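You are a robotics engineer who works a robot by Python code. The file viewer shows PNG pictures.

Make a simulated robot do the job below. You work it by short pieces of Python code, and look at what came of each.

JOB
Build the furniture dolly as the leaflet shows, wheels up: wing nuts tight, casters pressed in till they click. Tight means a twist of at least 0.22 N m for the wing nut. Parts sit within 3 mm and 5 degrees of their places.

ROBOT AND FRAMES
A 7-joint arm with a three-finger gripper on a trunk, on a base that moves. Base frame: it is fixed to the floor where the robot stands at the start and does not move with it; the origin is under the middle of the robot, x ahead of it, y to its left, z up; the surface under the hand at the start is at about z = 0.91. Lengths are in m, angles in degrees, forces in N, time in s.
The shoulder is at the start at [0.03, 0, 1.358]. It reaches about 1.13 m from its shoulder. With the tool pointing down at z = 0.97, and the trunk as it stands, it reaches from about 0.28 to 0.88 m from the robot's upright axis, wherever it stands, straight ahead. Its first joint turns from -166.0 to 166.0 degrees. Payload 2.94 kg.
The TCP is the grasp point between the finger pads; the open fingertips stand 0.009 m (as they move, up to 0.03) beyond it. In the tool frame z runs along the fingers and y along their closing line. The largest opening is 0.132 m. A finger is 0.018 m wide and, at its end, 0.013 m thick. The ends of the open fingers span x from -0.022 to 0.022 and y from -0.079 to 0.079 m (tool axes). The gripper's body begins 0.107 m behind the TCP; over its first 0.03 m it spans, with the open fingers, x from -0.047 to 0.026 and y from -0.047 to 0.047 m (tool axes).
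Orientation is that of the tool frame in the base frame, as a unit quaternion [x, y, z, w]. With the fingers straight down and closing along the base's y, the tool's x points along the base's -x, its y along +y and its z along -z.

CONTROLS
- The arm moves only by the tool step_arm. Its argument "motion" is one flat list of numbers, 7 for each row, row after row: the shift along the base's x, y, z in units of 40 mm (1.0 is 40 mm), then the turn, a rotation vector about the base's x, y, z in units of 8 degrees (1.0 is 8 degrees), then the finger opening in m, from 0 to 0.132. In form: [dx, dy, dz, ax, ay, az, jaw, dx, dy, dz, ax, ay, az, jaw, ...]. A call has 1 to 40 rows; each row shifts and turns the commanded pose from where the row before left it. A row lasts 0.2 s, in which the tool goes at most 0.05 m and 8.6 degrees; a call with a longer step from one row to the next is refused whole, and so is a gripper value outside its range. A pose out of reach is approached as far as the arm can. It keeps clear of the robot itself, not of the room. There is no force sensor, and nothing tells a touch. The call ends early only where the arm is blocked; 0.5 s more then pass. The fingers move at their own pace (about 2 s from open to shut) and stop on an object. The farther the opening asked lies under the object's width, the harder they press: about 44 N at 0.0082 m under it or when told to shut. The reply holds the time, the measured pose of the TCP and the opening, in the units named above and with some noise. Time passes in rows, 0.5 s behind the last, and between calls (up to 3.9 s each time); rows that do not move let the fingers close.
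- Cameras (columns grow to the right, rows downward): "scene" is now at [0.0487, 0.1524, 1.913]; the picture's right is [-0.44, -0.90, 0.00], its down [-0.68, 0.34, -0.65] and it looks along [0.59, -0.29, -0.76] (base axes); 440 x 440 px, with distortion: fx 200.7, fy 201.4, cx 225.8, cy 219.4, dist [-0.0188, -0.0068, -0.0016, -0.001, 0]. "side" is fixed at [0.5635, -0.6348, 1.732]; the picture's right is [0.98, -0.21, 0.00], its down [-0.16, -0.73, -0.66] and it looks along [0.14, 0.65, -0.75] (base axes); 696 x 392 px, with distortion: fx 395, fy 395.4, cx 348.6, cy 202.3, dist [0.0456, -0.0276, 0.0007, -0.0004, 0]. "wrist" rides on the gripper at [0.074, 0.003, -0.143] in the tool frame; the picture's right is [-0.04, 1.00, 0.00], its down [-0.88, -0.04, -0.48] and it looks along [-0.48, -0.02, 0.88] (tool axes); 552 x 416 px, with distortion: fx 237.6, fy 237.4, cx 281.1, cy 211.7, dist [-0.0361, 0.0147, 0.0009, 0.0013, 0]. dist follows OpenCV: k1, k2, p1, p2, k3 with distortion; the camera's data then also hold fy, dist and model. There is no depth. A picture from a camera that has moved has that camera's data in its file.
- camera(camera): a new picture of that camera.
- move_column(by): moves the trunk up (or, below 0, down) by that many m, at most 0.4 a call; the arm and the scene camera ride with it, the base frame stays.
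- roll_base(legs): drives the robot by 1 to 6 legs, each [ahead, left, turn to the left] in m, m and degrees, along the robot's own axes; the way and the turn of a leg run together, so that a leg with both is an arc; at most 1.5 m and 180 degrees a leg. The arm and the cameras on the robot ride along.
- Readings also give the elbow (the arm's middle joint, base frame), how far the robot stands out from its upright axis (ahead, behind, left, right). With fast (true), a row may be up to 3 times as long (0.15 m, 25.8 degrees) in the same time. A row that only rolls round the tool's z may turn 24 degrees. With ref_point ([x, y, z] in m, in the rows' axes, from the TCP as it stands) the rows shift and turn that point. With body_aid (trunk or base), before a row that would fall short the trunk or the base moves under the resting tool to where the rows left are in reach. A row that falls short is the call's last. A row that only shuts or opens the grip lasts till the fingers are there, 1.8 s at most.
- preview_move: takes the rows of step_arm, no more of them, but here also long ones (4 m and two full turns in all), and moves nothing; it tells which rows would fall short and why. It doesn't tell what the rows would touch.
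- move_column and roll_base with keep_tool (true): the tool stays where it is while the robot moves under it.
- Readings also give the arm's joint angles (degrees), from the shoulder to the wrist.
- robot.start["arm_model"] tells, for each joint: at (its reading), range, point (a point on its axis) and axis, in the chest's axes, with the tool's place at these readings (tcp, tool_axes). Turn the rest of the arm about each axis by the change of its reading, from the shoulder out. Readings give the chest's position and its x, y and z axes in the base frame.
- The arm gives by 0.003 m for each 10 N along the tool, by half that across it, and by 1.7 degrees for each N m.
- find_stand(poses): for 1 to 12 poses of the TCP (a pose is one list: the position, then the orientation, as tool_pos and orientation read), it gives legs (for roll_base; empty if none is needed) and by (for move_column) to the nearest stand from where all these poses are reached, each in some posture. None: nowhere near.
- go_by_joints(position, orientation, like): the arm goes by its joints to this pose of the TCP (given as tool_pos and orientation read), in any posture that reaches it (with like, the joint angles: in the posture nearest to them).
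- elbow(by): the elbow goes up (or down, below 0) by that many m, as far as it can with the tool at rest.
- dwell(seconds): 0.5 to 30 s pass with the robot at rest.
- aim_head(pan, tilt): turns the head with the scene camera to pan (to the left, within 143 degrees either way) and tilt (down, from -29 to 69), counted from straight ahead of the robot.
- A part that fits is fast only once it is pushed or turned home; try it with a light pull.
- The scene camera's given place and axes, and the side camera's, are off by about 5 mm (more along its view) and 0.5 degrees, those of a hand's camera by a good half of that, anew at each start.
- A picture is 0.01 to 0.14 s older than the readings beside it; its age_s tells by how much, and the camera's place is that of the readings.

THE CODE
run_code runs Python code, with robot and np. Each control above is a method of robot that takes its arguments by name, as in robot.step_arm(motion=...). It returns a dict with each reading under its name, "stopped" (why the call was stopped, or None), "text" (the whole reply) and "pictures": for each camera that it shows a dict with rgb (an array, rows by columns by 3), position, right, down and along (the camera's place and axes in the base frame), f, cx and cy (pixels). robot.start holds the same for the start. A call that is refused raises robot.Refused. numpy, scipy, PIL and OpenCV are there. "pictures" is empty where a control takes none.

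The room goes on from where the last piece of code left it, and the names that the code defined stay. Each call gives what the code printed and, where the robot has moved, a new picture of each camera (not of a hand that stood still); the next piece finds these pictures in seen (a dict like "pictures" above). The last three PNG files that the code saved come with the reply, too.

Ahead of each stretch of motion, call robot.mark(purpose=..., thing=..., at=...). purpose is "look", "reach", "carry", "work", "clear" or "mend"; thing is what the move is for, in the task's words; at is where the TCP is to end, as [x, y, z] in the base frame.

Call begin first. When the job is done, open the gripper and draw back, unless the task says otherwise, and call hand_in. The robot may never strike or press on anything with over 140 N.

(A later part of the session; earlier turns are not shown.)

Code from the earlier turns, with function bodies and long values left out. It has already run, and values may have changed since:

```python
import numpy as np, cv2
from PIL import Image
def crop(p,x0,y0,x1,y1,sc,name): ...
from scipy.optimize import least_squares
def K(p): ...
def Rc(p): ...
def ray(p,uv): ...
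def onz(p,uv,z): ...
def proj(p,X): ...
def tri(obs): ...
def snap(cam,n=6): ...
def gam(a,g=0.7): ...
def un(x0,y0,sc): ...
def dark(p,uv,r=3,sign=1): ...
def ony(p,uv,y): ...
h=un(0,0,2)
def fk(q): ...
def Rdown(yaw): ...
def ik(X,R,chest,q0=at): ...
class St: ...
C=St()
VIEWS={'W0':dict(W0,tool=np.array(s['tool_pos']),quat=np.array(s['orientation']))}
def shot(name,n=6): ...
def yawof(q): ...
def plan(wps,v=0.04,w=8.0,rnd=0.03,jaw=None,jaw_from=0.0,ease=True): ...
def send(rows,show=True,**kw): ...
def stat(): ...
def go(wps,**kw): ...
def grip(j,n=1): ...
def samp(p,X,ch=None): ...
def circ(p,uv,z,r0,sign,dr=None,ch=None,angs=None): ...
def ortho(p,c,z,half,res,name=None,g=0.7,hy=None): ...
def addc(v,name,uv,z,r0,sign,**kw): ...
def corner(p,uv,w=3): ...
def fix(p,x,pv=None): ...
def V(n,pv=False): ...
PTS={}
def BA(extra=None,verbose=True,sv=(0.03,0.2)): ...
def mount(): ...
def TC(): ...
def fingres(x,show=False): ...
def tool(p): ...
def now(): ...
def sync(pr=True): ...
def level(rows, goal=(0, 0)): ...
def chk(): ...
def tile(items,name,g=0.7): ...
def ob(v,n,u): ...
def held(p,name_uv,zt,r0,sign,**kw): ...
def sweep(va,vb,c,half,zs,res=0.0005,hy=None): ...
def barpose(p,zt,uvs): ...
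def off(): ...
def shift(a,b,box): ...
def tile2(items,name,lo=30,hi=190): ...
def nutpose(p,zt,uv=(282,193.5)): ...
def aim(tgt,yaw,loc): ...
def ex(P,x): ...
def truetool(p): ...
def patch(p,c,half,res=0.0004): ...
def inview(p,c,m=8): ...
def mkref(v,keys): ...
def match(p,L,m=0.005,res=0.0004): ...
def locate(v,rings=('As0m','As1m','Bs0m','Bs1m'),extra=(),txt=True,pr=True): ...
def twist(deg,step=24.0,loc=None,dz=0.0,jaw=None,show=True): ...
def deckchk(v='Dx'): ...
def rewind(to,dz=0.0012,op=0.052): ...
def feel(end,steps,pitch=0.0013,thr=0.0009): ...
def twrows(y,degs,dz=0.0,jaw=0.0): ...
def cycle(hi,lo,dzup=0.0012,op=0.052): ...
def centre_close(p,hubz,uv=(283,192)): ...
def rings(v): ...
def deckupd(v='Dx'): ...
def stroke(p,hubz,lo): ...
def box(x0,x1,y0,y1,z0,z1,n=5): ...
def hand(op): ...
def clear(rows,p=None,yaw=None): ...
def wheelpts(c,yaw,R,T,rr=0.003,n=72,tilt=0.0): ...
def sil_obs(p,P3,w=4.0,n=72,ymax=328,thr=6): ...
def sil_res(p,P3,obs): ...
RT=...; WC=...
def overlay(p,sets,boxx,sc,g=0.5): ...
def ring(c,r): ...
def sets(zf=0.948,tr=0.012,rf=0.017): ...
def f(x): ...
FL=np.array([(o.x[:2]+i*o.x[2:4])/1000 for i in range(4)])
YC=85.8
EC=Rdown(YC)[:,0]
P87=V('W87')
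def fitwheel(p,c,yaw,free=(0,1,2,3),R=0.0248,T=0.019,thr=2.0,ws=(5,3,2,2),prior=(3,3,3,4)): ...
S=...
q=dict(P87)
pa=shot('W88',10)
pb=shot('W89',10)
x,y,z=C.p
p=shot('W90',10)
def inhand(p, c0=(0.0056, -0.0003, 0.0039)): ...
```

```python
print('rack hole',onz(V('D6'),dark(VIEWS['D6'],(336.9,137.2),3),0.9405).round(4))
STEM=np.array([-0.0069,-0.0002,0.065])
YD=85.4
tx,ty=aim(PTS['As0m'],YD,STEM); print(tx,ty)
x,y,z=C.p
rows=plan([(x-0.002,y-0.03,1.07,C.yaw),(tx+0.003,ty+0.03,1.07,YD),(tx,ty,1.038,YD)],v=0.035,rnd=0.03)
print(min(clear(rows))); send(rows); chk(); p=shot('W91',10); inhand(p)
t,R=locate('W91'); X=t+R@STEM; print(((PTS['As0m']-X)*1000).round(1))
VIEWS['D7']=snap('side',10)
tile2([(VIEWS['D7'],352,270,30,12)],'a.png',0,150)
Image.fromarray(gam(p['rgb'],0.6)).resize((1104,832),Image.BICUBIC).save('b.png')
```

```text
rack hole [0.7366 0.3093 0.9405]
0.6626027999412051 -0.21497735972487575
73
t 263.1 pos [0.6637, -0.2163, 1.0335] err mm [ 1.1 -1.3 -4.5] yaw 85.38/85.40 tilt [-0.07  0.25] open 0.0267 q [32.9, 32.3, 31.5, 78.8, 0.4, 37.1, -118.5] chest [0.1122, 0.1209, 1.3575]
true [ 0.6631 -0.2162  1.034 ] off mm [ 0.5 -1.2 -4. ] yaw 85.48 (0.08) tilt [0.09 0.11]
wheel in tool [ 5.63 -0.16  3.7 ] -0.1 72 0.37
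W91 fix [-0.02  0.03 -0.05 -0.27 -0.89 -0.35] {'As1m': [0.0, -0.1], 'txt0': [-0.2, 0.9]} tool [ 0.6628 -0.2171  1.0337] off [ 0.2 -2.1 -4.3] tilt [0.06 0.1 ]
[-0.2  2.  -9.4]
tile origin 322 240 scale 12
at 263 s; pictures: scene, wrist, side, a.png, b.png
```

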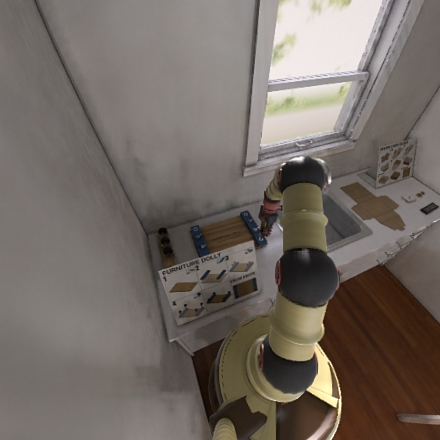

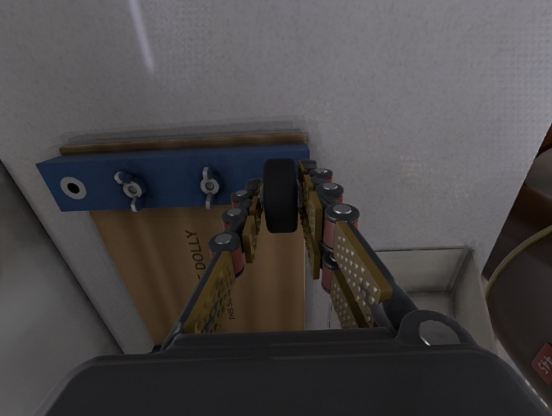

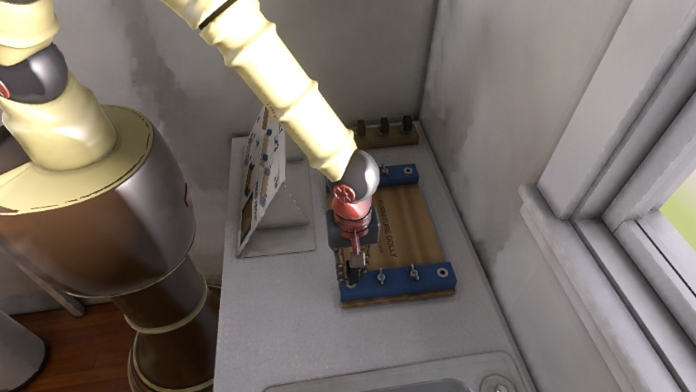

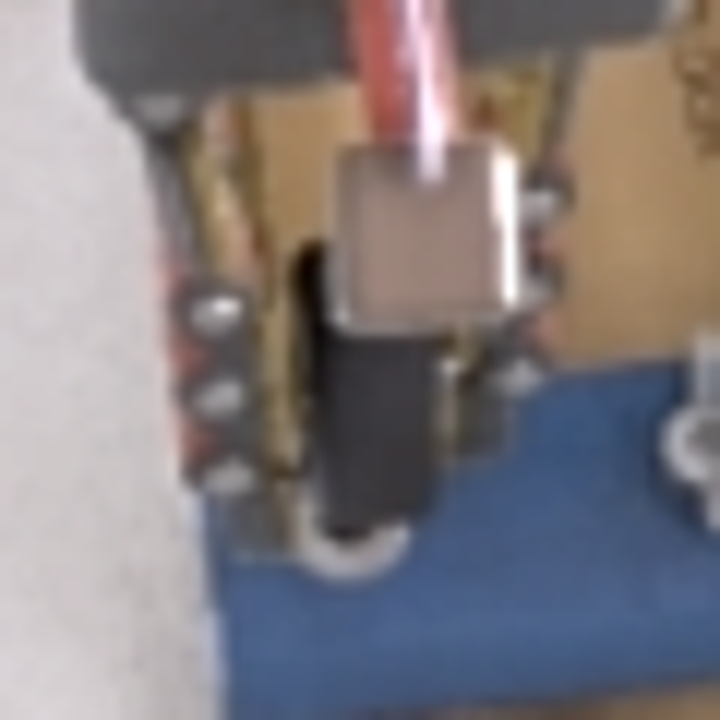

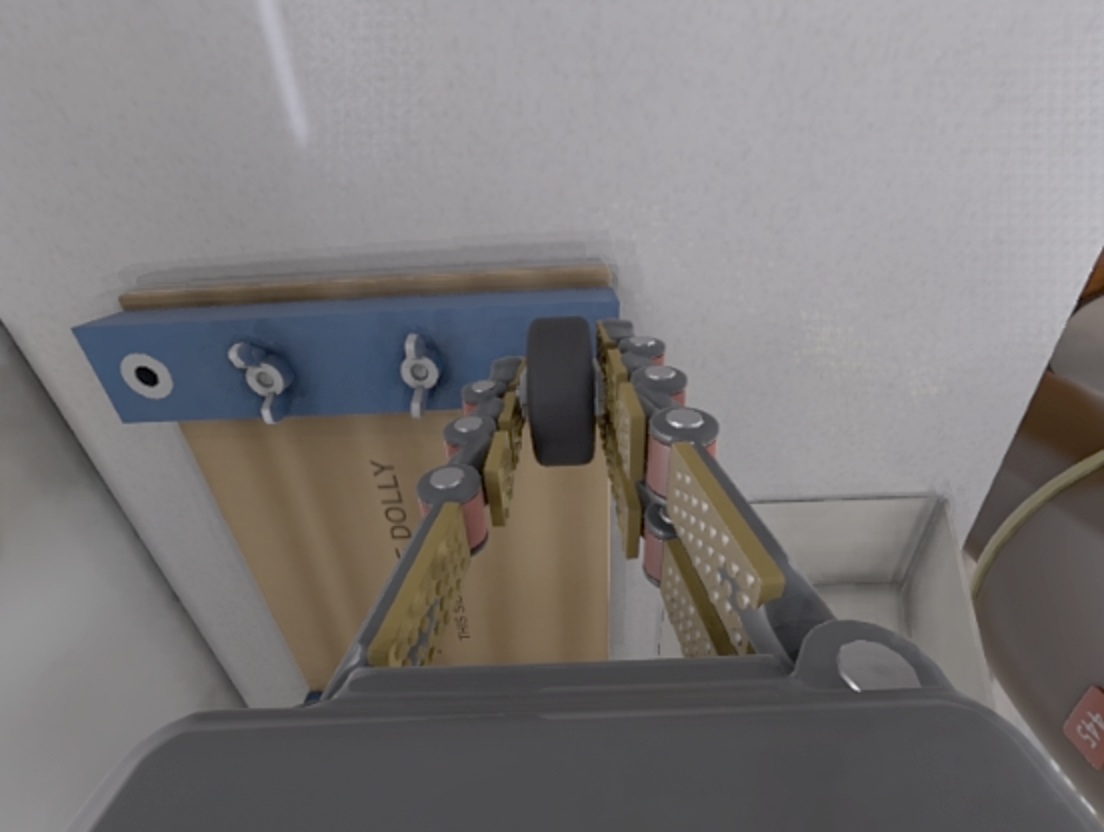

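```python
STEM=np.array([-0.00635,-0.0002,0.065])
def hubobs(v,keys):
    p=V(v); out=[]
    for k in keys:
        c=np.r_[PTS[k][:2],0.9697]; PTS[k+'h']=c
        if not inview(p,c,12): continue
        u0=dark(p,proj(p,c)[0],4) if 0 else proj(p,c)[0]
        best=None
        try: u,rr,e,cc=circ(p,u0,0.9697,0.0042,1,dr=0.0017)
        except Exception: continue
        print(k,'hub r',round(rr*1000,2),round(e,2),((cc-c)*1000).round(1))
        if abs(rr-0.0043)<0.0005 and e<0.2: out.append((k+'h',u))
    return out
ex_=hubobs('W91',['tA0','tA1'])
t,R=locate('W91',extra=ex_,txt=False); X=t+R@STEM; print(((PTS['As0m']-X)*1000).round(1))
Pv=V('W91',True); e=(PTS['As1m']-PTS['As0m']); e/=np.linalg.norm(e); nrm=np.array([-e[1],e[0],0]); cen=(PTS['As1m']+PTS['As0m'])/2
rect=np.array([cen+a*0.129*e+b*0.0257*nrm for a,b in((1,1),(1,-1),(-1,-1),(-1,1))])
S=[(np.vstack([np.linspace(rect[i],rect[(i+1)%4],12) for i in range(4)]),(255,0,0),False),(ring(PTS['tA0h'],0.008),(0,255,0),False),(ring(PTS['tA1h'],0.008),(0,255,0),False),(ring(PTS['As0m'],0.006),(255,255,0),False),(ring(np.r_[X[:2],0.9592],0.005),(0,255,255),False)]
Image.fromarray(overlay(Pv,S,(20,120,340,240),4.3,0.6)).save('a.png')
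```

```text
tA0 hub r 4.36 0.06 [0.1 0.8 0. ]
tA1 hub r 4.25 0.03 [0.8 1.2 0. ]
W91 fix [-0.03  0.04 -0.07  0.02 -0.59 -0.63] {'As1m': [-0.0, -0.2], 'tA0h': [-0.1, 0.3], 'tA1h': [0.2, -0.1]} tool [ 0.6631 -0.2168  1.0334] off [ 0.5 -1.9 -4.6] tilt [0.05 0.09]
[-0.5  2.3 -9.1]
at 263 s; pictures: a.png
```

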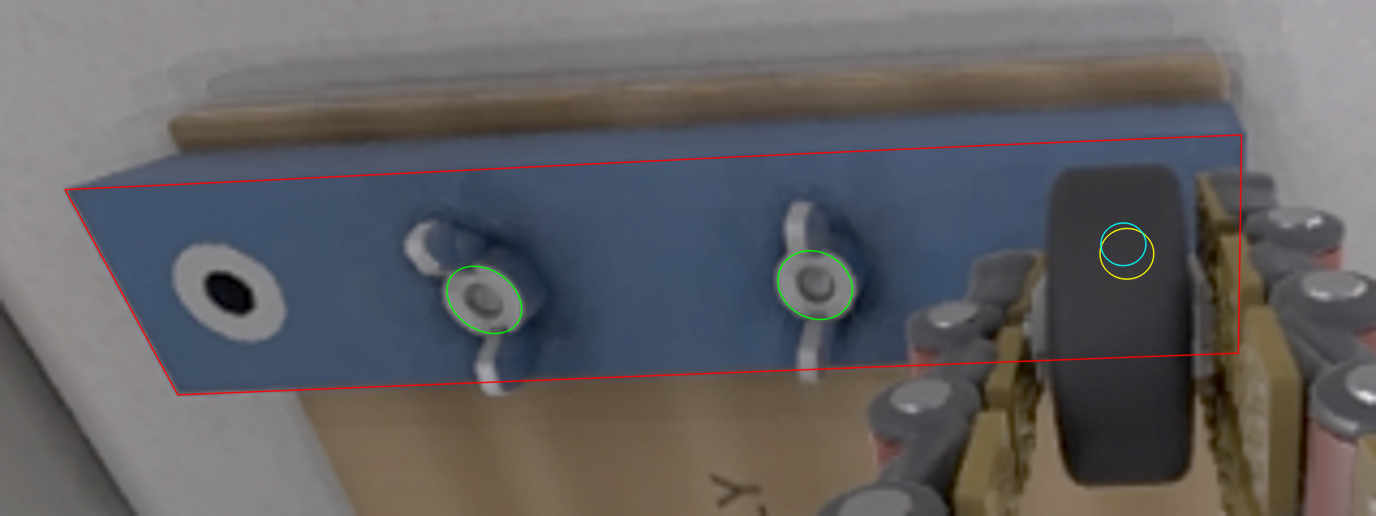

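```python
def sock(v,key,hubs,stem):
    ex_=hubobs(v,hubs); t,R=locate(v,extra=ex_,txt=False); X=t+R@stem; d=PTS[key]-X; print('to socket',(d*1000).round(1)); return d
x,y,z=C.p
go([(x-0.0004,y+0.0020,z-0.0055,C.yaw)],v=0.004); chk(); p=shot('W92',8)
d=sock('W92','As0m',['tA0','tA1'],STEM)
```

```text
t 264.6 pos [0.6625, -0.2126, 1.0313] err mm [ 0.3  0.4 -1.2] yaw 85.38/85.40 tilt [0.09 0.24] open 0.0267 q [32.8, 32.1, 31.8, 79.2, 0.4, 36.6, -118.5] chest [0.1122, 0.1208, 1.3575]
true [ 0.6608 -0.2125  1.0309] off mm [-1.4  0.5 -1.6] yaw 85.39 (-0.01) tilt [0.04 0.04]
tA0 hub r 4.35 0.06 [-1.1  1.2  0. ]
tA1 hub r 4.31 0.07 [-0.4  1.3  0. ]
W92 fix [-0.03  0.   -0.06  0.95 -0.86 -0.52] {'As1m': [-0.0, -0.1], 'tA0h': [-0.3, 0.1], 'tA1h': [0.2, -0.1]} tool [ 0.6618 -0.2134  1.0304] off [-0.4 -0.4 -2.1] tilt [0.04 0.01]
to socket [ 0.8 -1.  -6.1]
at 265 s; pictures: scene, wrist, side
```

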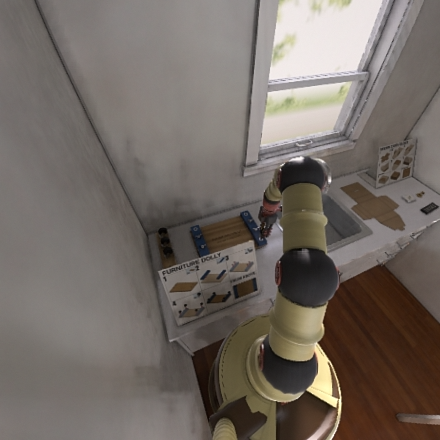

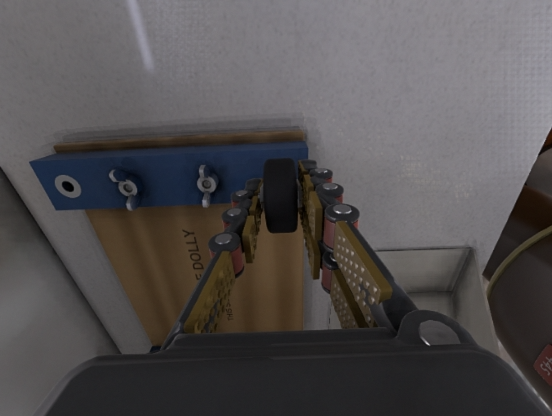

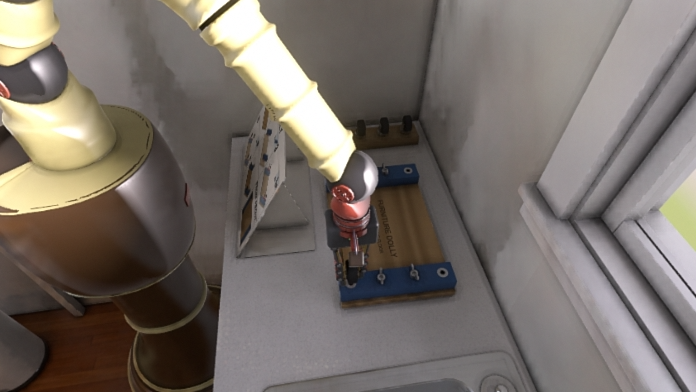

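```python
x,y,z=C.p
send([[0.0005/.04,-0.0006/.04,-0.003/.04,0,0,0,0],[0,0,-0.004/.04,0,0,0,0],[0,0,-0.005/.04,0,0,0,0]]); chk(); p=shot('W93',8); inhand(p)
d=sock('W93','As0m',['tA0','tA1'],STEM)
```

```text
t 265.6 pos [0.6633, -0.2146, 1.0197] err mm [ 0.6 -1.  -0.8] yaw 85.54/85.40 tilt [-0.01 -0.16] open 0.0267 q [32.6, 33.2, 32.1, 78.6, 0.0, 35.7, -118.1] chest [0.1107, 0.1195, 1.358]
true [ 0.6619 -0.2141  1.0192] off mm [-0.8 -0.5 -1.3] yaw 85.38 (-0.02) tilt [ 0.   -0.17]
wheel in tool [ 5.55 -0.18  3.83] -0.1 71 0.36
tA0 hub r 4.36 0.06 [-0.9 -0.3  0. ]
tA1 hub r 4.27 0.09 [-0.7 -0.1  0. ]
W93 fix [ 0.   -0.03 -0.05  0.34 -0.02  0.55] {'As1m': [-0.2, -0.1], 'tA0h': [-0.1, 0.2], 'tA1h': [0.3, -0.1]} tool [ 0.6624 -0.2141  1.0197] off [-0.4 -0.5 -0.8] tilt [ 0.04 -0.17]
to socket [ 0.2 -0.1  4.5]
at 266 s; pictures: scene, wrist, side
```

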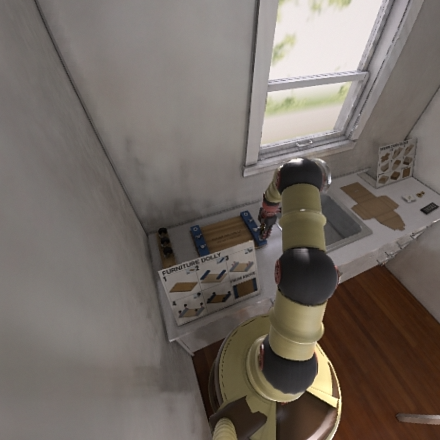

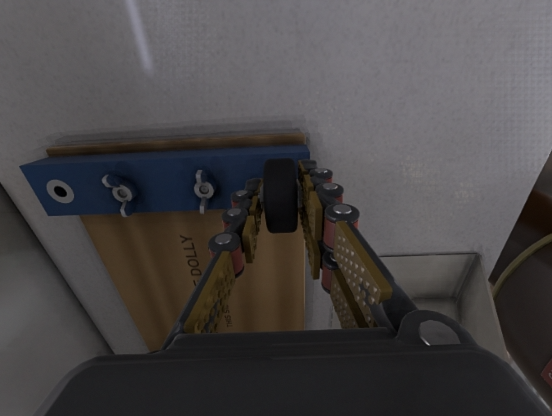

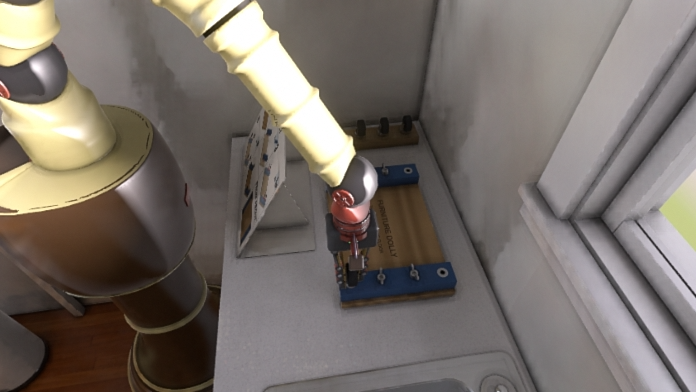

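```python
robot.mark(purpose='work',thing='first caster (press it in till it clicks)',at=[0.6626,-0.2145,1.0])
def state(v,hubs,key):
    p=shot(v,8); q=TC(); q['rgb']=p['rgb']
    c,y_,n_,e=fitwheel(q,state.c,90,prior=(3,3,3,4)); state.c=c
    ex_=[]
    import io,contextlib
    with contextlib.redirect_stdout(io.StringIO()):
        ex_=hubobs(v,hubs); t,R=locate(v,extra=ex_,txt=False)
    W=t+R@c; tr=now()
    print(v,'cmd z %.4f'%C.p[2],'tool z %.4f (read %.4f)'%(t[2],tr[0][2]),'off',((t-C.p)*1000).round(1),'tilt',tr[2].round(2),'wheel in tool',(c*1000).round(1),round(y_-90,1),round(e,2),'wheel',W.round(4),'rel socket',((W-PTS[key])*1000).round(1),'open',C.last['opening'],'chest',C.last['chest position'])
state.c=np.array([0.0056,-0.0002,0.0038])
state('W93b',['tA0','tA1'],'As0m')
x,y,z=C.p
send(plan([(x,y,1.0,C.yaw)],v=0.006),show=False); state('W94',['tA0','tA1'],'As0m')
```

```text
W93b cmd z 1.0205 tool z 1.0197 (read 1.0192) off [-0.4 -0.5 -0.8] tilt [ 0.   -0.17] wheel in tool [ 5.6 -0.2  3.8] -0.1 0.38 wheel [ 0.6621 -0.2197  1.0159] rel socket [ -1.3 -11.6  56.7] open 0.0267 chest [0.1107, 0.1195, 1.358]
W94 cmd z 1.0000 tool z 1.0026 (read 1.0025) off [-0.2 -1.1  2.6] tilt [ 0.01 -0.01] wheel in tool [ 5.6 -0.   3.8] 0.2 0.37 wheel [ 0.6621 -0.2202  0.9988] rel socket [ -1.3 -12.1  39.5] open 0.0267 chest [0.1097, 0.1186, 1.3572]
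at 267 s; pictures: scene, wrist, side
```

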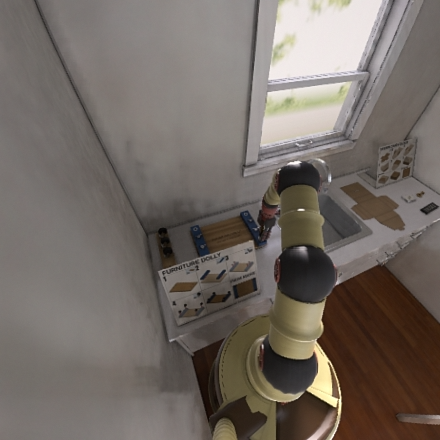

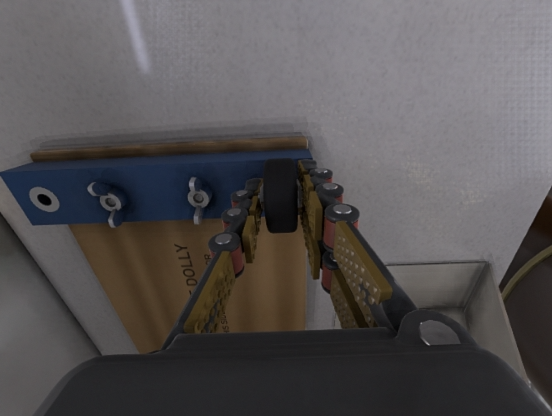

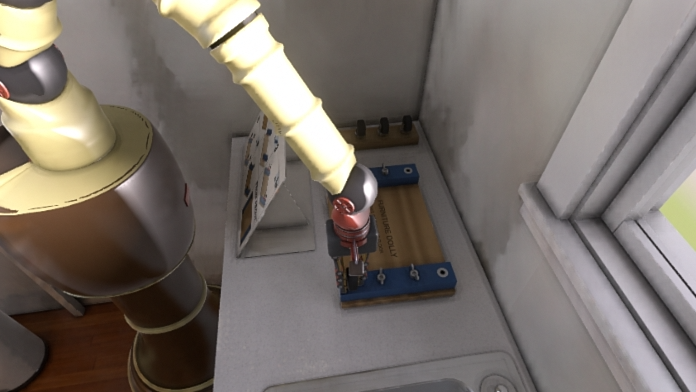

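```python
x,y,z=C.p
send(plan([(x,y,z-0.006,C.yaw)],v=0.003),show=False); state('W95',['tA0','tA1'],'As0m')
```

```text
W95 cmd z 0.9940 tool z 1.0024 (read 1.0024) off [-0.2 -1.2  8.4] tilt [-0.01  0.02] wheel in tool [5.6 0.  3.9] 0.3 0.35 wheel [ 0.662  -0.2204  0.9986] rel socket [ -1.4 -12.2  39.3] open 0.0267 chest [0.1072, 0.1213, 1.3563]
at 268 s; pictures: scene, wrist, side
```

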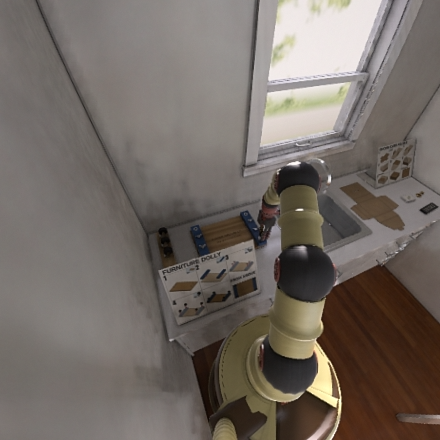

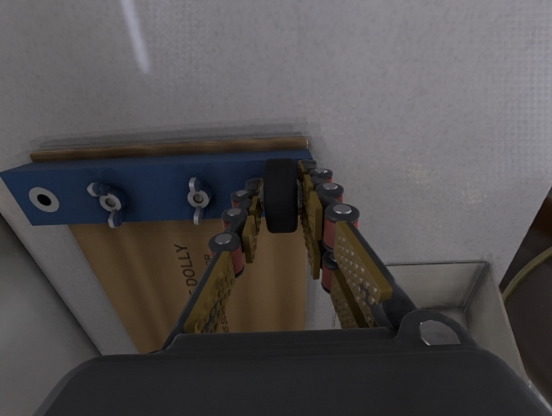

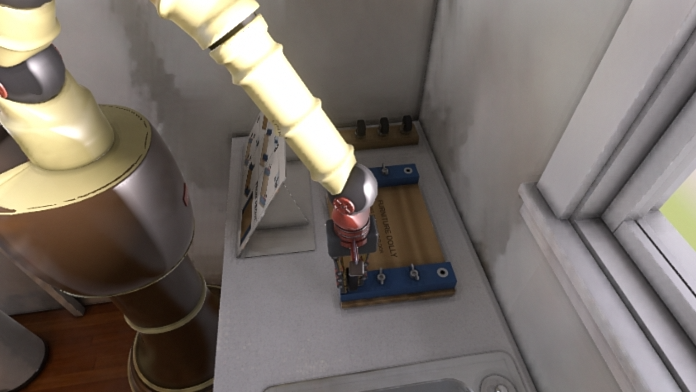

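```python
ims=[]
for v in('W13','W16','W18','W87','W90','W88'):
    row=[]
    q=V(v,True); q['rgb']=np.clip(q['rgb'].astype(float)*(2 if v in('W87','W90','W88') else 1.2),0,255).astype(np.uint8)
    im=ortho(q,(0.72,0.305),0.9395,0.045,0.0003,g=0.6,hy=0.05).copy()
    for k in range(0,300,33): cv2.line(im,(0,k),(8,k),(255,0,0),1)
    ims.append(im)
Image.fromarray(np.vstack([np.hstack(ims[:3]),np.hstack(ims[3:])])).save('a.png')
tile2([(VIEWS['W13'],400,40,50,6),(VIEWS['W16'],440,30,50,6)],'b.png',10,150)
tile2([(VIEWS['W87'],305,160,50,6),(VIEWS['W88'],305,180,50,6)],'c.png',5,90)
```

```text
tile origin 350 -10 scale 6
tile origin 390 -20 scale 6
tile origin 255 110 scale 6
tile origin 255 130 scale 6
at 268 s; pictures: a.png, b.png, c.png
```

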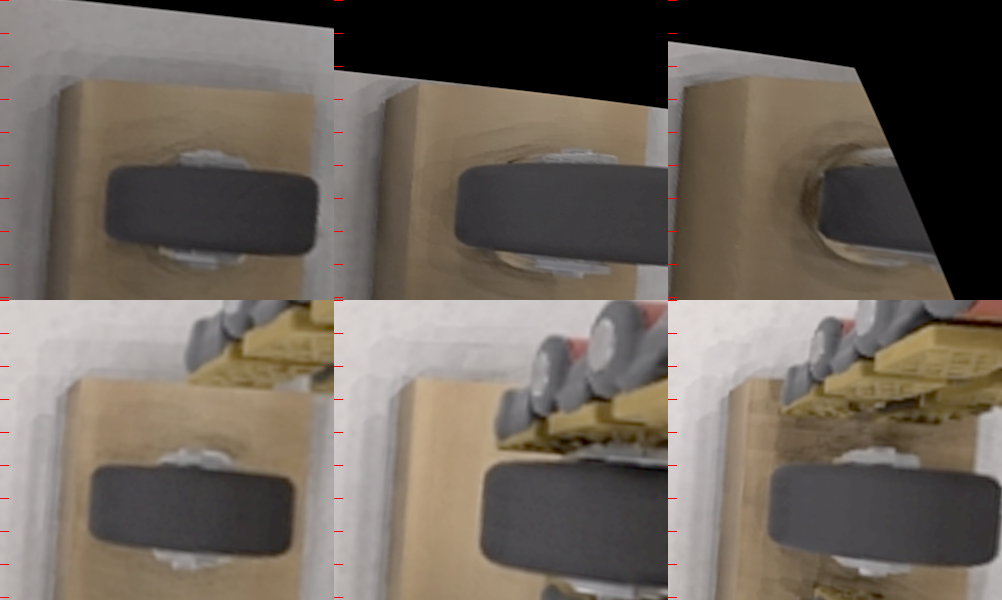

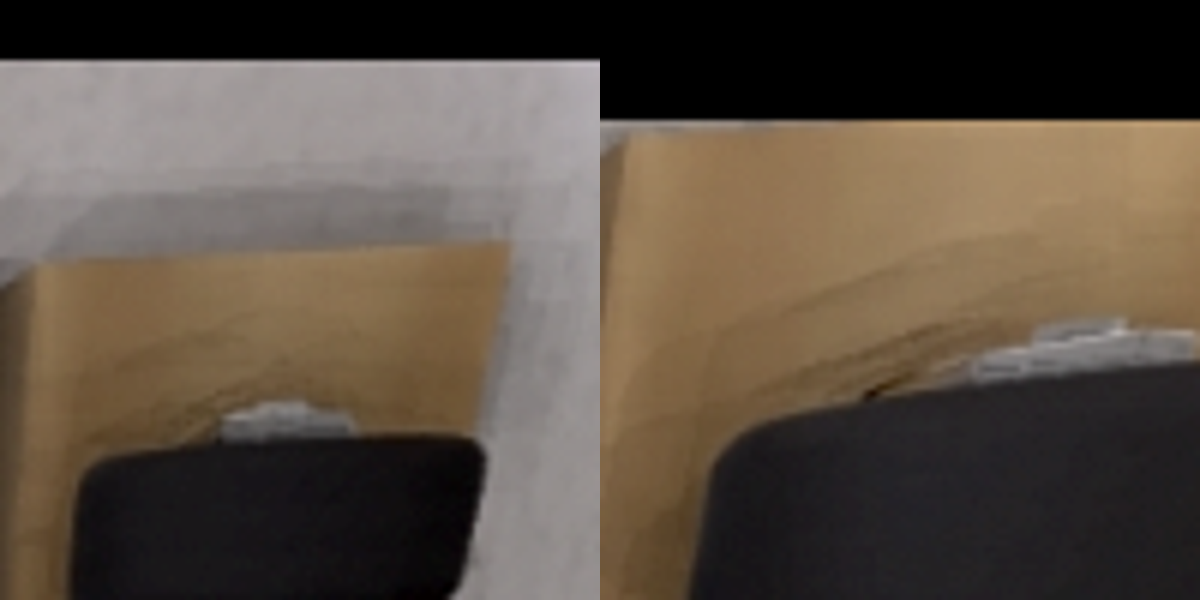

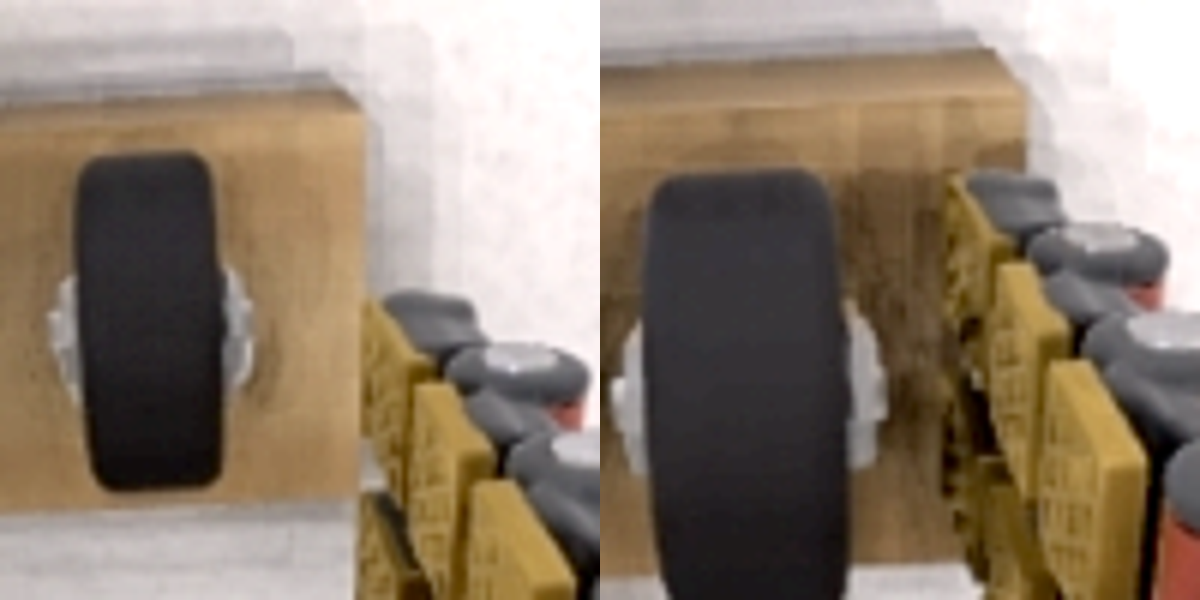

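```python
x,y,z=C.p
send(plan([(x,y,z-0.0065,C.yaw)],v=0.0033),show=False); state('W96',['tA0','tA1'],'As0m'); print(C.last['stopped'])
```

```text
W96 cmd z 0.9875 tool z 1.0024 (read 1.0024) off [-0.2 -1.2 14.9] tilt [-0.01  0.02] wheel in tool [5.6 0.1 3.8] 0.6 0.32 wheel [ 0.662  -0.2204  0.9986] rel socket [ -1.4 -12.3  39.3] open 0.0267 chest [0.1027, 0.1246, 1.3572]
None
at 269 s; pictures: scene, wrist, side
```

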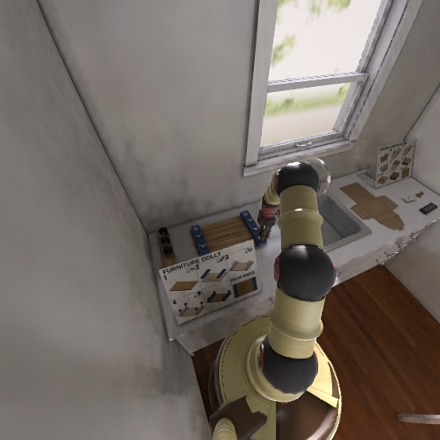

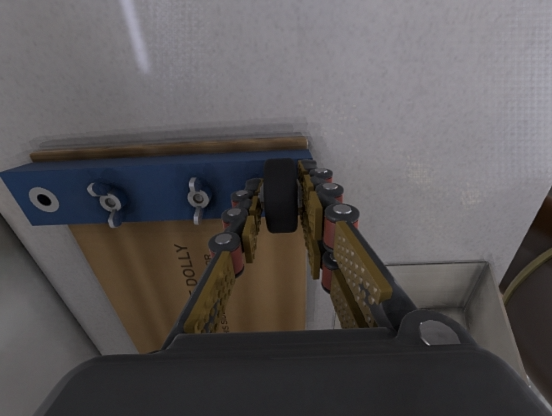

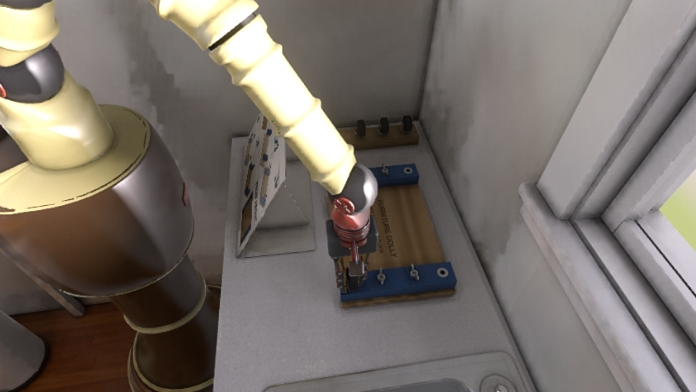

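```python
x,y,z=C.p
send(plan([(x,y,1.0085,C.yaw)],v=0.006),show=False); state('W97',['tA0','tA1'],'As0m')
for a,b in(('W96','W97'),('W93','W94')):
    print(a,b,'nut',shift(VIEWS[a],VIEWS[b],(180,175,218,225)),'ring',shift(VIEWS[a],VIEWS[b],(22,180,66,218)))
deckchk()
```

```text
W97 cmd z 1.0085 tool z 1.0024 (read 1.0025) off [-0.2 -1.2 -6.1] tilt [-0.07  0.01] wheel in tool [5.6 0.1 3.8] 0.6 0.34 wheel [ 0.6619 -0.2204  0.9987] rel socket [ -1.4 -12.3  39.4] open 0.0267 chest [0.1122, 0.1185, 1.3569]
W96 W97 nut (array([-0.09,  0.01], dtype=float32), 1.0) ring (array([-0.29,  0.03], dtype=float32), 0.99)
W93 W94 nut (array([-5.73,  9.03], dtype=float32), 0.9) ring None
deck {'As0m': None, 'As1m': [0.7, 0.6], 'Bs0m': None, 'Bs1m': [0.1, 0.4]}
at 270 s; pictures: scene, wrist, side
```

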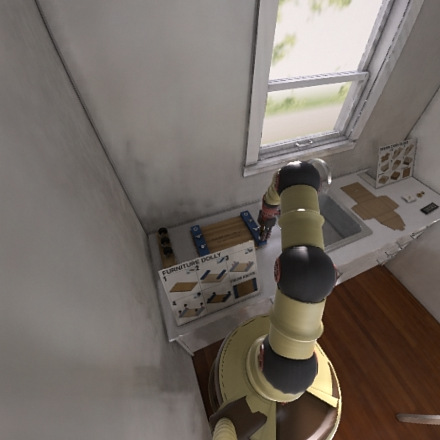

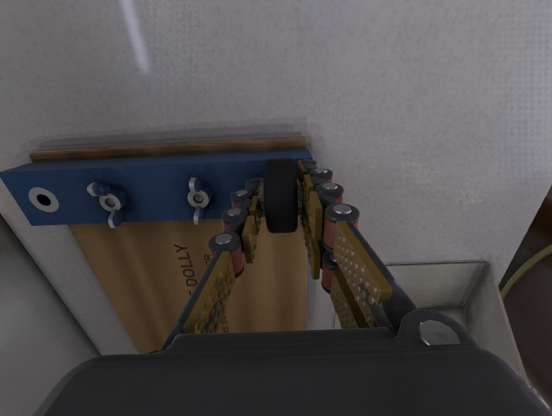

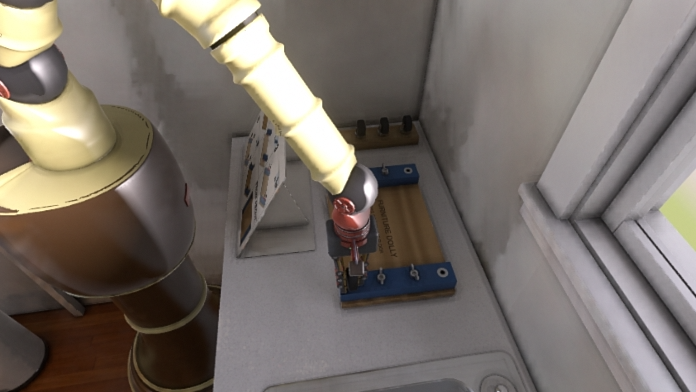

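```python
x,y,z=C.p
send(plan([(x,y,z+0.004,C.yaw)],v=0.004),show=False); state('W98',['tA0','tA1'],'As0m')
for a,b in(('W97','W98'),):
    print(a,b,'nut',shift(VIEWS[a],VIEWS[b],(180,175,218,225)),'ring',shift(VIEWS[a],VIEWS[b],(22,180,66,218)),'leaflet base',shift(VIEWS[a],VIEWS[b],(460,250,500,290)))
```

```text
W98 cmd z 1.0125 tool z 1.0054 (read 1.0085) off [-1.9 -1.3 -7.1] tilt [-0.25 -0.37] wheel in tool [5.5 0.  3.8] 0.6 0.34 wheel [ 0.6603 -0.2204  1.0017] rel socket [ -3.1 -12.3  42.4] open 0.0267 chest [0.1124, 0.1185, 1.357]
W97 W98 nut (array([ 0.01, -0.2 ], dtype=float32), 0.99) ring (array([ 0.31, -0.51], dtype=float32), 0.98) leaflet base (array([-3.47, -3.68], dtype=float32), 0.95)
at 270 s; pictures: scene, wrist, side
```

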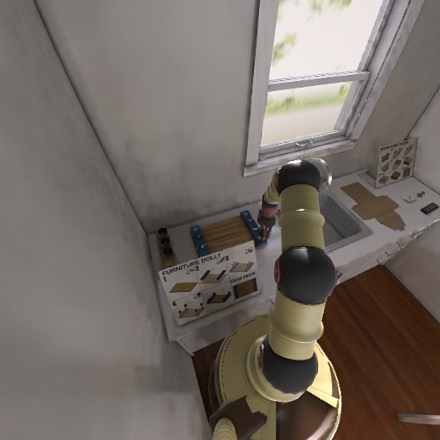

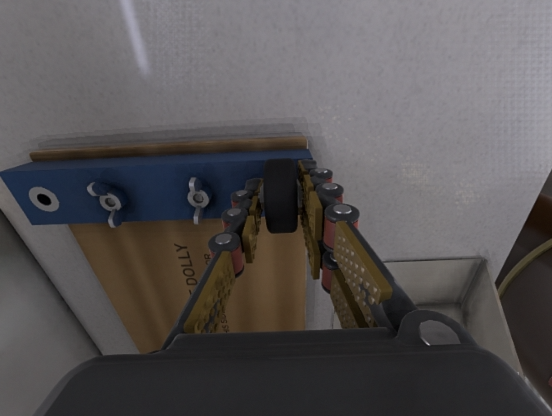

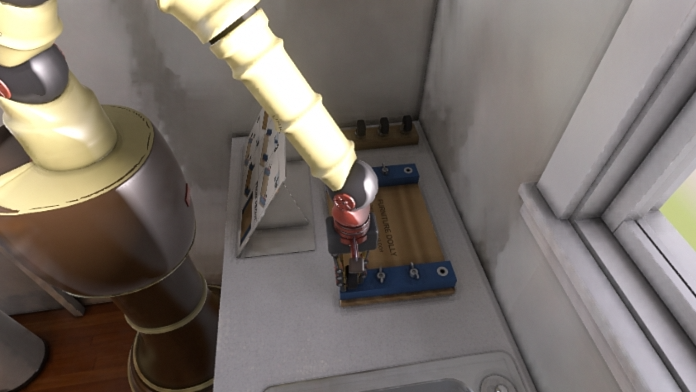

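```python
x,y,z=C.p
send(plan([(x,y,1.002,C.yaw)],v=0.005),show=False)
robot.mark(purpose='clear',thing='first caster',at=[x,y,1.07])
grip(0.048,1); chk(); p=shot('W99',8)
WH=np.array([[0.7362,0.3002,0.9772],[0.8081,0.2953,0.977],[0.8805,0.2906,0.9768],[0.9528,0.2858,0.9766]])
def gpos(i): return WH[i,:2]-0.0056*EC[:2]
g=gpos(1)
robot.mark(purpose='reach',thing='second caster',at=[g[0],g[1],0.981])
rows=plan([(x,y,1.075,C.yaw),(g[0]-0.004,g[1]-0.03,1.07,YC),(g[0],g[1],1.035,YC),(g[0],g[1],0.982,YC)],v=0.038,rnd=0.03)
print(min(clear(rows))); send(rows); chk(); pa=shot('W100',8)
def wheelat(v,c0):
    c,y_,n_,e=fitwheel(V(v),c0,-4,prior=(3,3,0.3,4)); t,R=truetool(V(v)); w=R.T@(c-t); print(c.round(4),round(y_,1),n_,round(e,2),'in tool',(w*1000).round(1)); return w
w=wheelat('W100',WH[1])
tile2([(p,282,200,70,4)],'b.png',0,150)
tile2([(pa,282,200,70,4),(pa,375,190,40,7)],'a.png',0,100)
deckupd(); crop(gam(VIEWS['Dx']['rgb']),325,235,470,325,8,'c.png')
```

```text
t 272.9 pos [0.6625, -0.2128, 1.0006] err mm [-0.2  0.8 -1.4] yaw 85.38/85.40 tilt [0.01 0.32] open 0.0479 q [32.7, 34.9, 32.6, 77.7, 0.6, 34.7, -118.6] chest [0.1111, 0.12, 1.3583]
true [ 0.6623 -0.2131  1.002 ] off mm [-0.4  0.5  0. ] yaw 85.40 (0.00) tilt [-0.    0.26]
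89
t 277.8 pos [0.8065, 0.3005, 0.9789] err mm [-2.  -0.4 -3.1] yaw 85.95/85.80 tilt [-0.07  0.41] open 0.0479 q [-14.5, 45.6, 28.1, 65.6, 0.5, 40.2, -71.7] chest [0.1128, 0.1255, 1.3566]
true [0.8058 0.2991 0.9793] off mm [-2.7 -1.8 -2.7] yaw 85.93 (0.13) tilt [-0.03  0.25]
[0.8072 0.2953 0.9776] -3.7 59 0.22 in tool [ 3.7 -1.7  1.7]
tile origin 212 130 scale 4
tile origin 212 130 scale 4
tile origin 335 150 scale 7
deck ['As1m', 'Bs0m', 'Bs1m'] turn -0.15 shift [-3.   0.3] res [[0.1, -0.2], [-0.2, 0.2], [0.1, 0.0]]
at 278 s; pictures: scene, wrist, side, b.png, a.png, c.png
```

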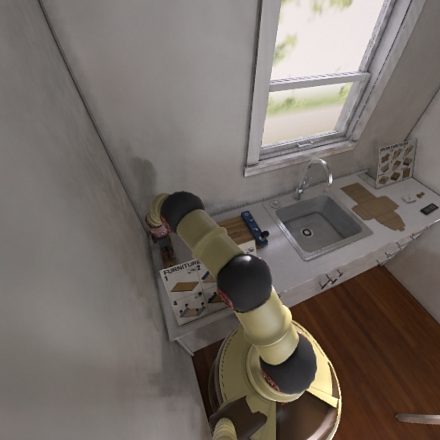

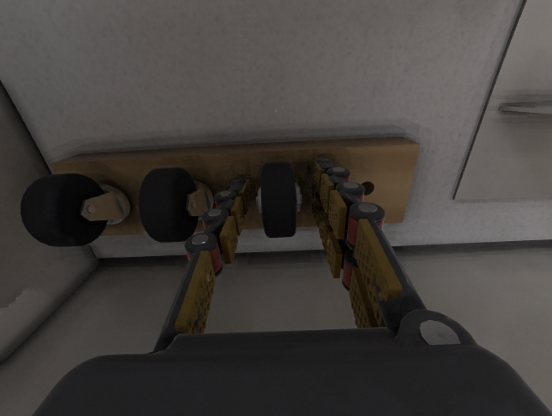

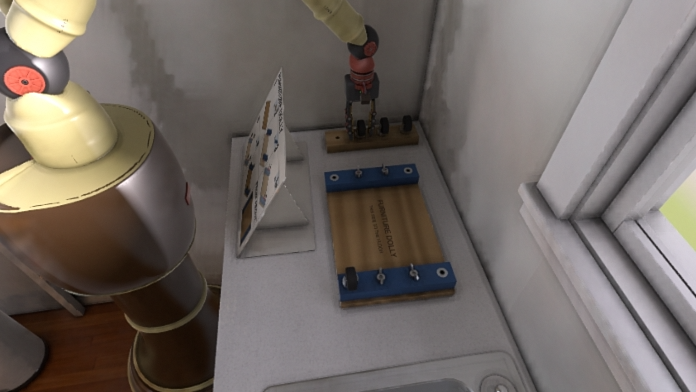

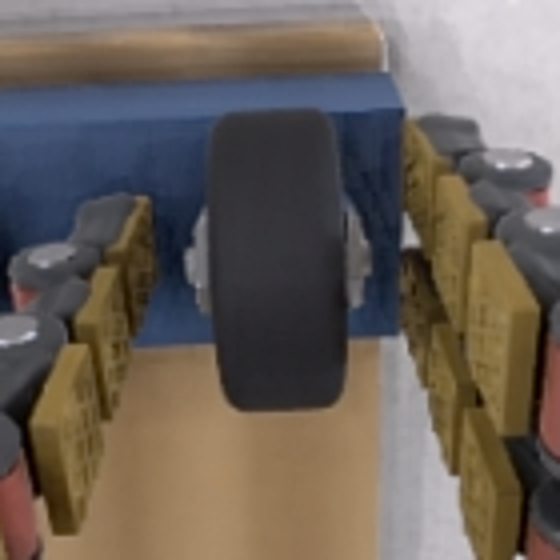

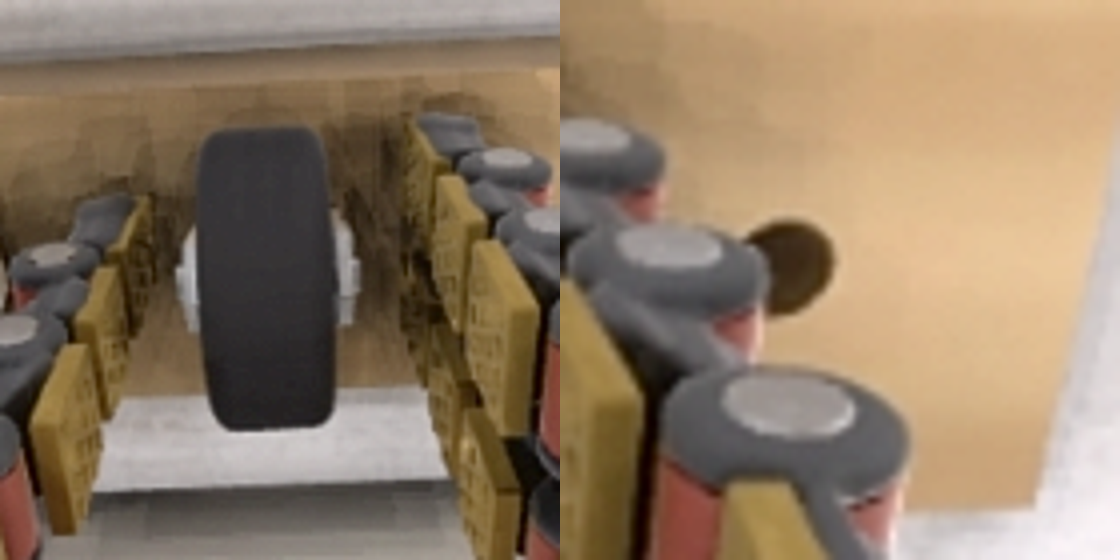

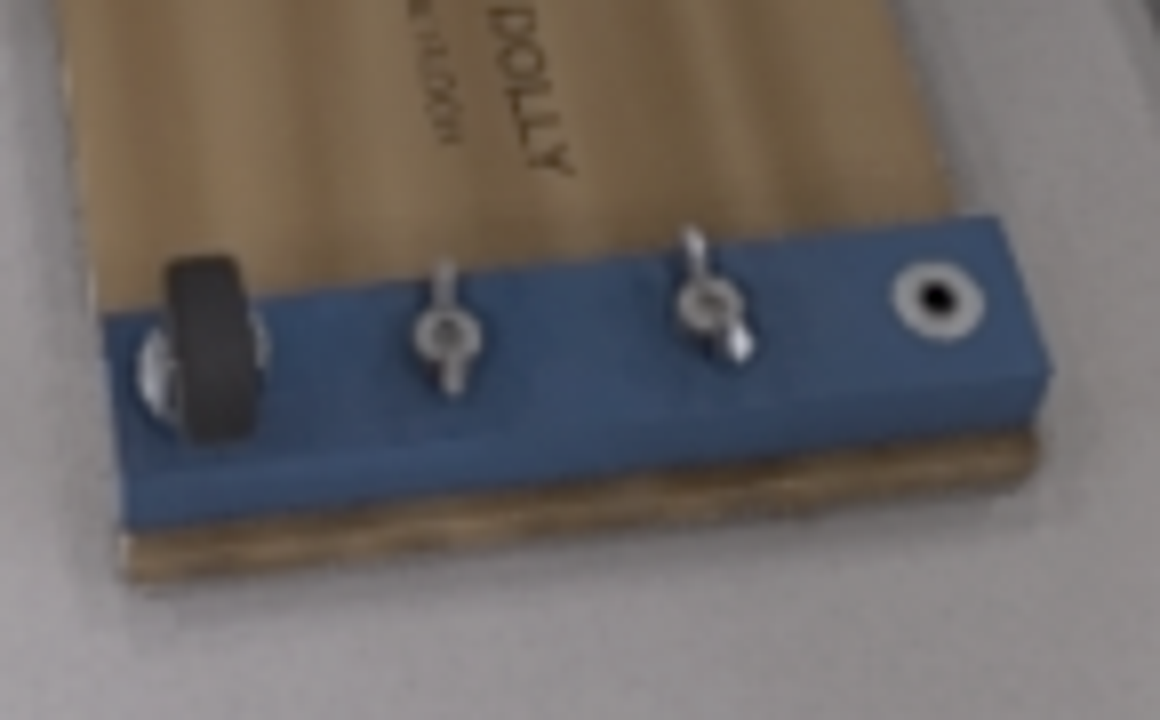

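```python
W0T=np.array([0.0056,-0.0002,0.0038])
def close_on(w):
    d=Rdown(C.yaw)@(w-W0T)*0.7; print('shift',(d*1000).round(1))
    send([[d[0]/.04,d[1]/.04,d[2]/.04,0,0,0,C.jaw],[0,0,0,0,0,0,0.0]]); chk()
close_on(w); pb=shot('W101',8); w=wheelat('W101',WH[1])
assert 0.024<C.last['opening']<0.030
def stemof(w): return w+np.array([-0.012,0,0.0612])
tx,ty=aim(PTS['As1m'],YD,stemof(w))
robot.mark(purpose='carry',thing='second caster to the far socket of the first bar',at=[tx,ty,1.002])
x,y,z=C.p
rows=plan([(x,y,1.03,C.yaw)],v=0.016,ease=False); send(rows,show=False) if 0 else None
def lift_carry(tx,ty,zh,via=()):
    x,y,z=C.p; p0=C.p.copy()
    up=[[0,0,a/.04,0,0,0,0.0] for a in(0.008,0.014,0.018)]
    C.p=p0+[0,0,0.04]
    rows=plan([(x,y,1.072,C.yaw)]+list(via)+[(tx,ty+0.0,1.07,YD),(tx,ty,zh,YD)],v=0.035,rnd=0.03); C.p=p0
    rows=up+rows; print('leaflet clearance',min(clear(rows))); send(rows); chk()
lift_carry(tx,ty,1.036-0.0038+w[2])
p=shot('W102',8); state.c=w; 
q=TC(); q['rgb']=p['rgb']; w2,y_,n_,e=fitwheel(q,w,90,prior=(3,3,0.7,4)); print('wheel in tool',(w2*1000).round(2),round(y_-90,1),e)
ST=stemof(w2); d=sock('W102','As1m',['tA0','tA1'],ST)
```

```text
shift [1.1 1.3 1.5]
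t 279.1 pos [0.8095, 0.3024, 0.9814] err mm [-0.1  0.3 -2.1] yaw 85.87/85.80 tilt [-0.08  0.08] open 0.027 q [-14.6, 45.9, 27.7, 65.2, 0.2, 41.0, -71.4] chest [0.1116, 0.1251, 1.3574]
true [0.8092 0.3011 0.982 ] off mm [-0.5 -1.  -1.5] yaw 85.93 (0.13) tilt [-0.04  0.08]
[0.8091 0.2965 0.9774] -3.6 63 0.25 in tool [ 4.6 -0.2  4.6]
leaflet clearance 174
t 284.7 pos [0.8709, -0.231, 1.0332] err mm [ 2.   1.9 -3.6] yaw 85.54/85.40 tilt [0.08 0.08] open 0.027 q [25.9, 63.1, 13.6, 42.1, 0.4, 60.8, -111.4] chest [0.1131, 0.121, 1.3571]
true [ 0.8699 -0.2306  1.0331] off mm [ 1.   2.3 -3.7] yaw 85.34 (-0.06) tilt [-0.02  0.24]
wheel in tool [ 4.7  -0.12  4.23] -0.1 0.372760138952259
tA0 hub r 4.26 0.1 [-1.8  1.   0. ]
tA1 hub r 4.3 0.04 [-1.2  1.   0. ]
W102 fix [-0.03 -0.05 -0.01  0.77 -0.43 -0.93] {'tA0h': [-0.1, -0.0], 'tA1h': [0.0, -0.0]} tool [ 0.8708 -0.2311  1.0321] off [ 1.9  1.8 -4.7] tilt [0.02 0.22]
to socket [-1.8 -2.  -7.5]
at 285 s; pictures: scene, wrist, side
```

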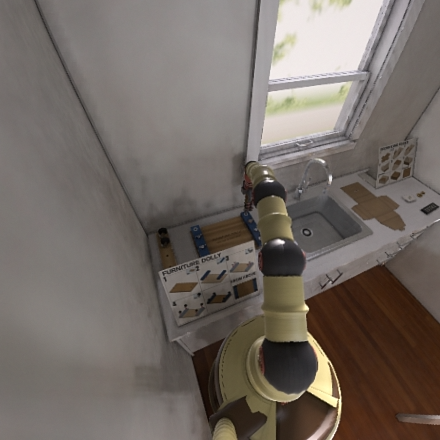

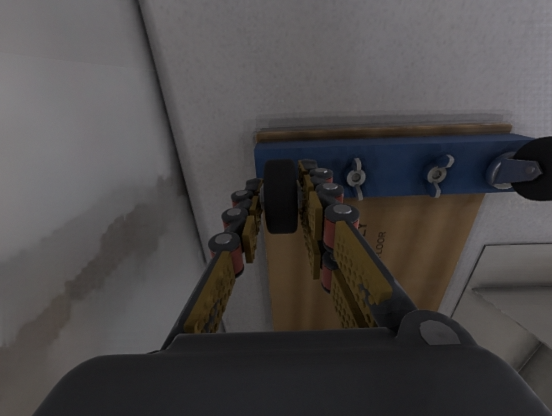

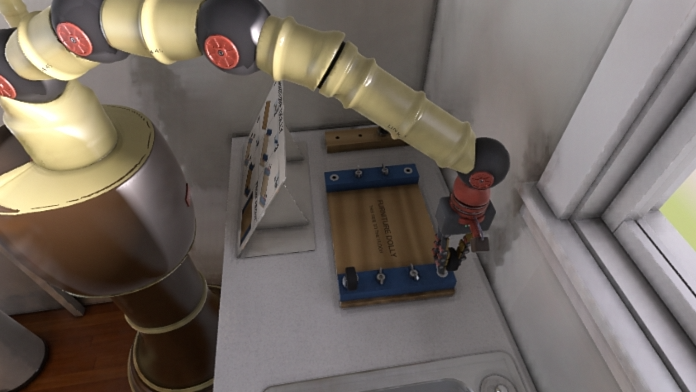

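```python
Pv=V('W102',True); c=PTS['As0m']
S=[(ring(c,0.0165),(0,255,0),False),(ring(c+[0,0,0.0065],0.0165),(0,200,255),False)]
q=dict(Pv); q['rgb']=np.clip(Pv['rgb'].astype(float)*1.6,0,255).astype(np.uint8)
Image.fromarray(np.hstack([overlay(q,S,(475,135,552,205),8,0.6),overlay(q,[],(475,135,552,205),8,0.6)])).save('a.png')
x,y,z=C.p
go([(x+0.75*d[0],y+0.75*d[1],z-0.0045,C.yaw)],v=0.004); chk(); p=shot('W103',8)
d=sock('W103','As1m',['tA0','tA1'],ST)
```

```text
t 286.1 pos [0.8686, -0.2329, 1.0292] err mm [ 1.   1.5 -3.1] yaw 85.54/85.40 tilt [0.09 0.24] open 0.027 q [26.2, 63.2, 13.8, 42.3, 0.4, 60.4, -111.7] chest [0.1133, 0.1206, 1.3571]
true [ 0.8685 -0.2342  1.0289] off mm [ 0.9  0.2 -3.4] yaw 85.39 (-0.01) tilt [0.09 0.27]
tA0 hub r 4.28 0.06 [-0.1  0.1  0. ]
tA1 hub r 4.38 0.09 [0.4 0.2 0. ]
W103 fix [-0.01  0.   -0.01 -0.4   0.05 -0.46] {'tA0h': [-0.2, 0.1], 'tA1h': [0.2, -0.1]} tool [ 0.8681 -0.2342  1.0285] off [ 0.5  0.3 -3.9] tilt [0.09 0.26]
to socket [ 0.8  1.  -3.9]
at 286 s; pictures: scene, wrist, side, a.png
```

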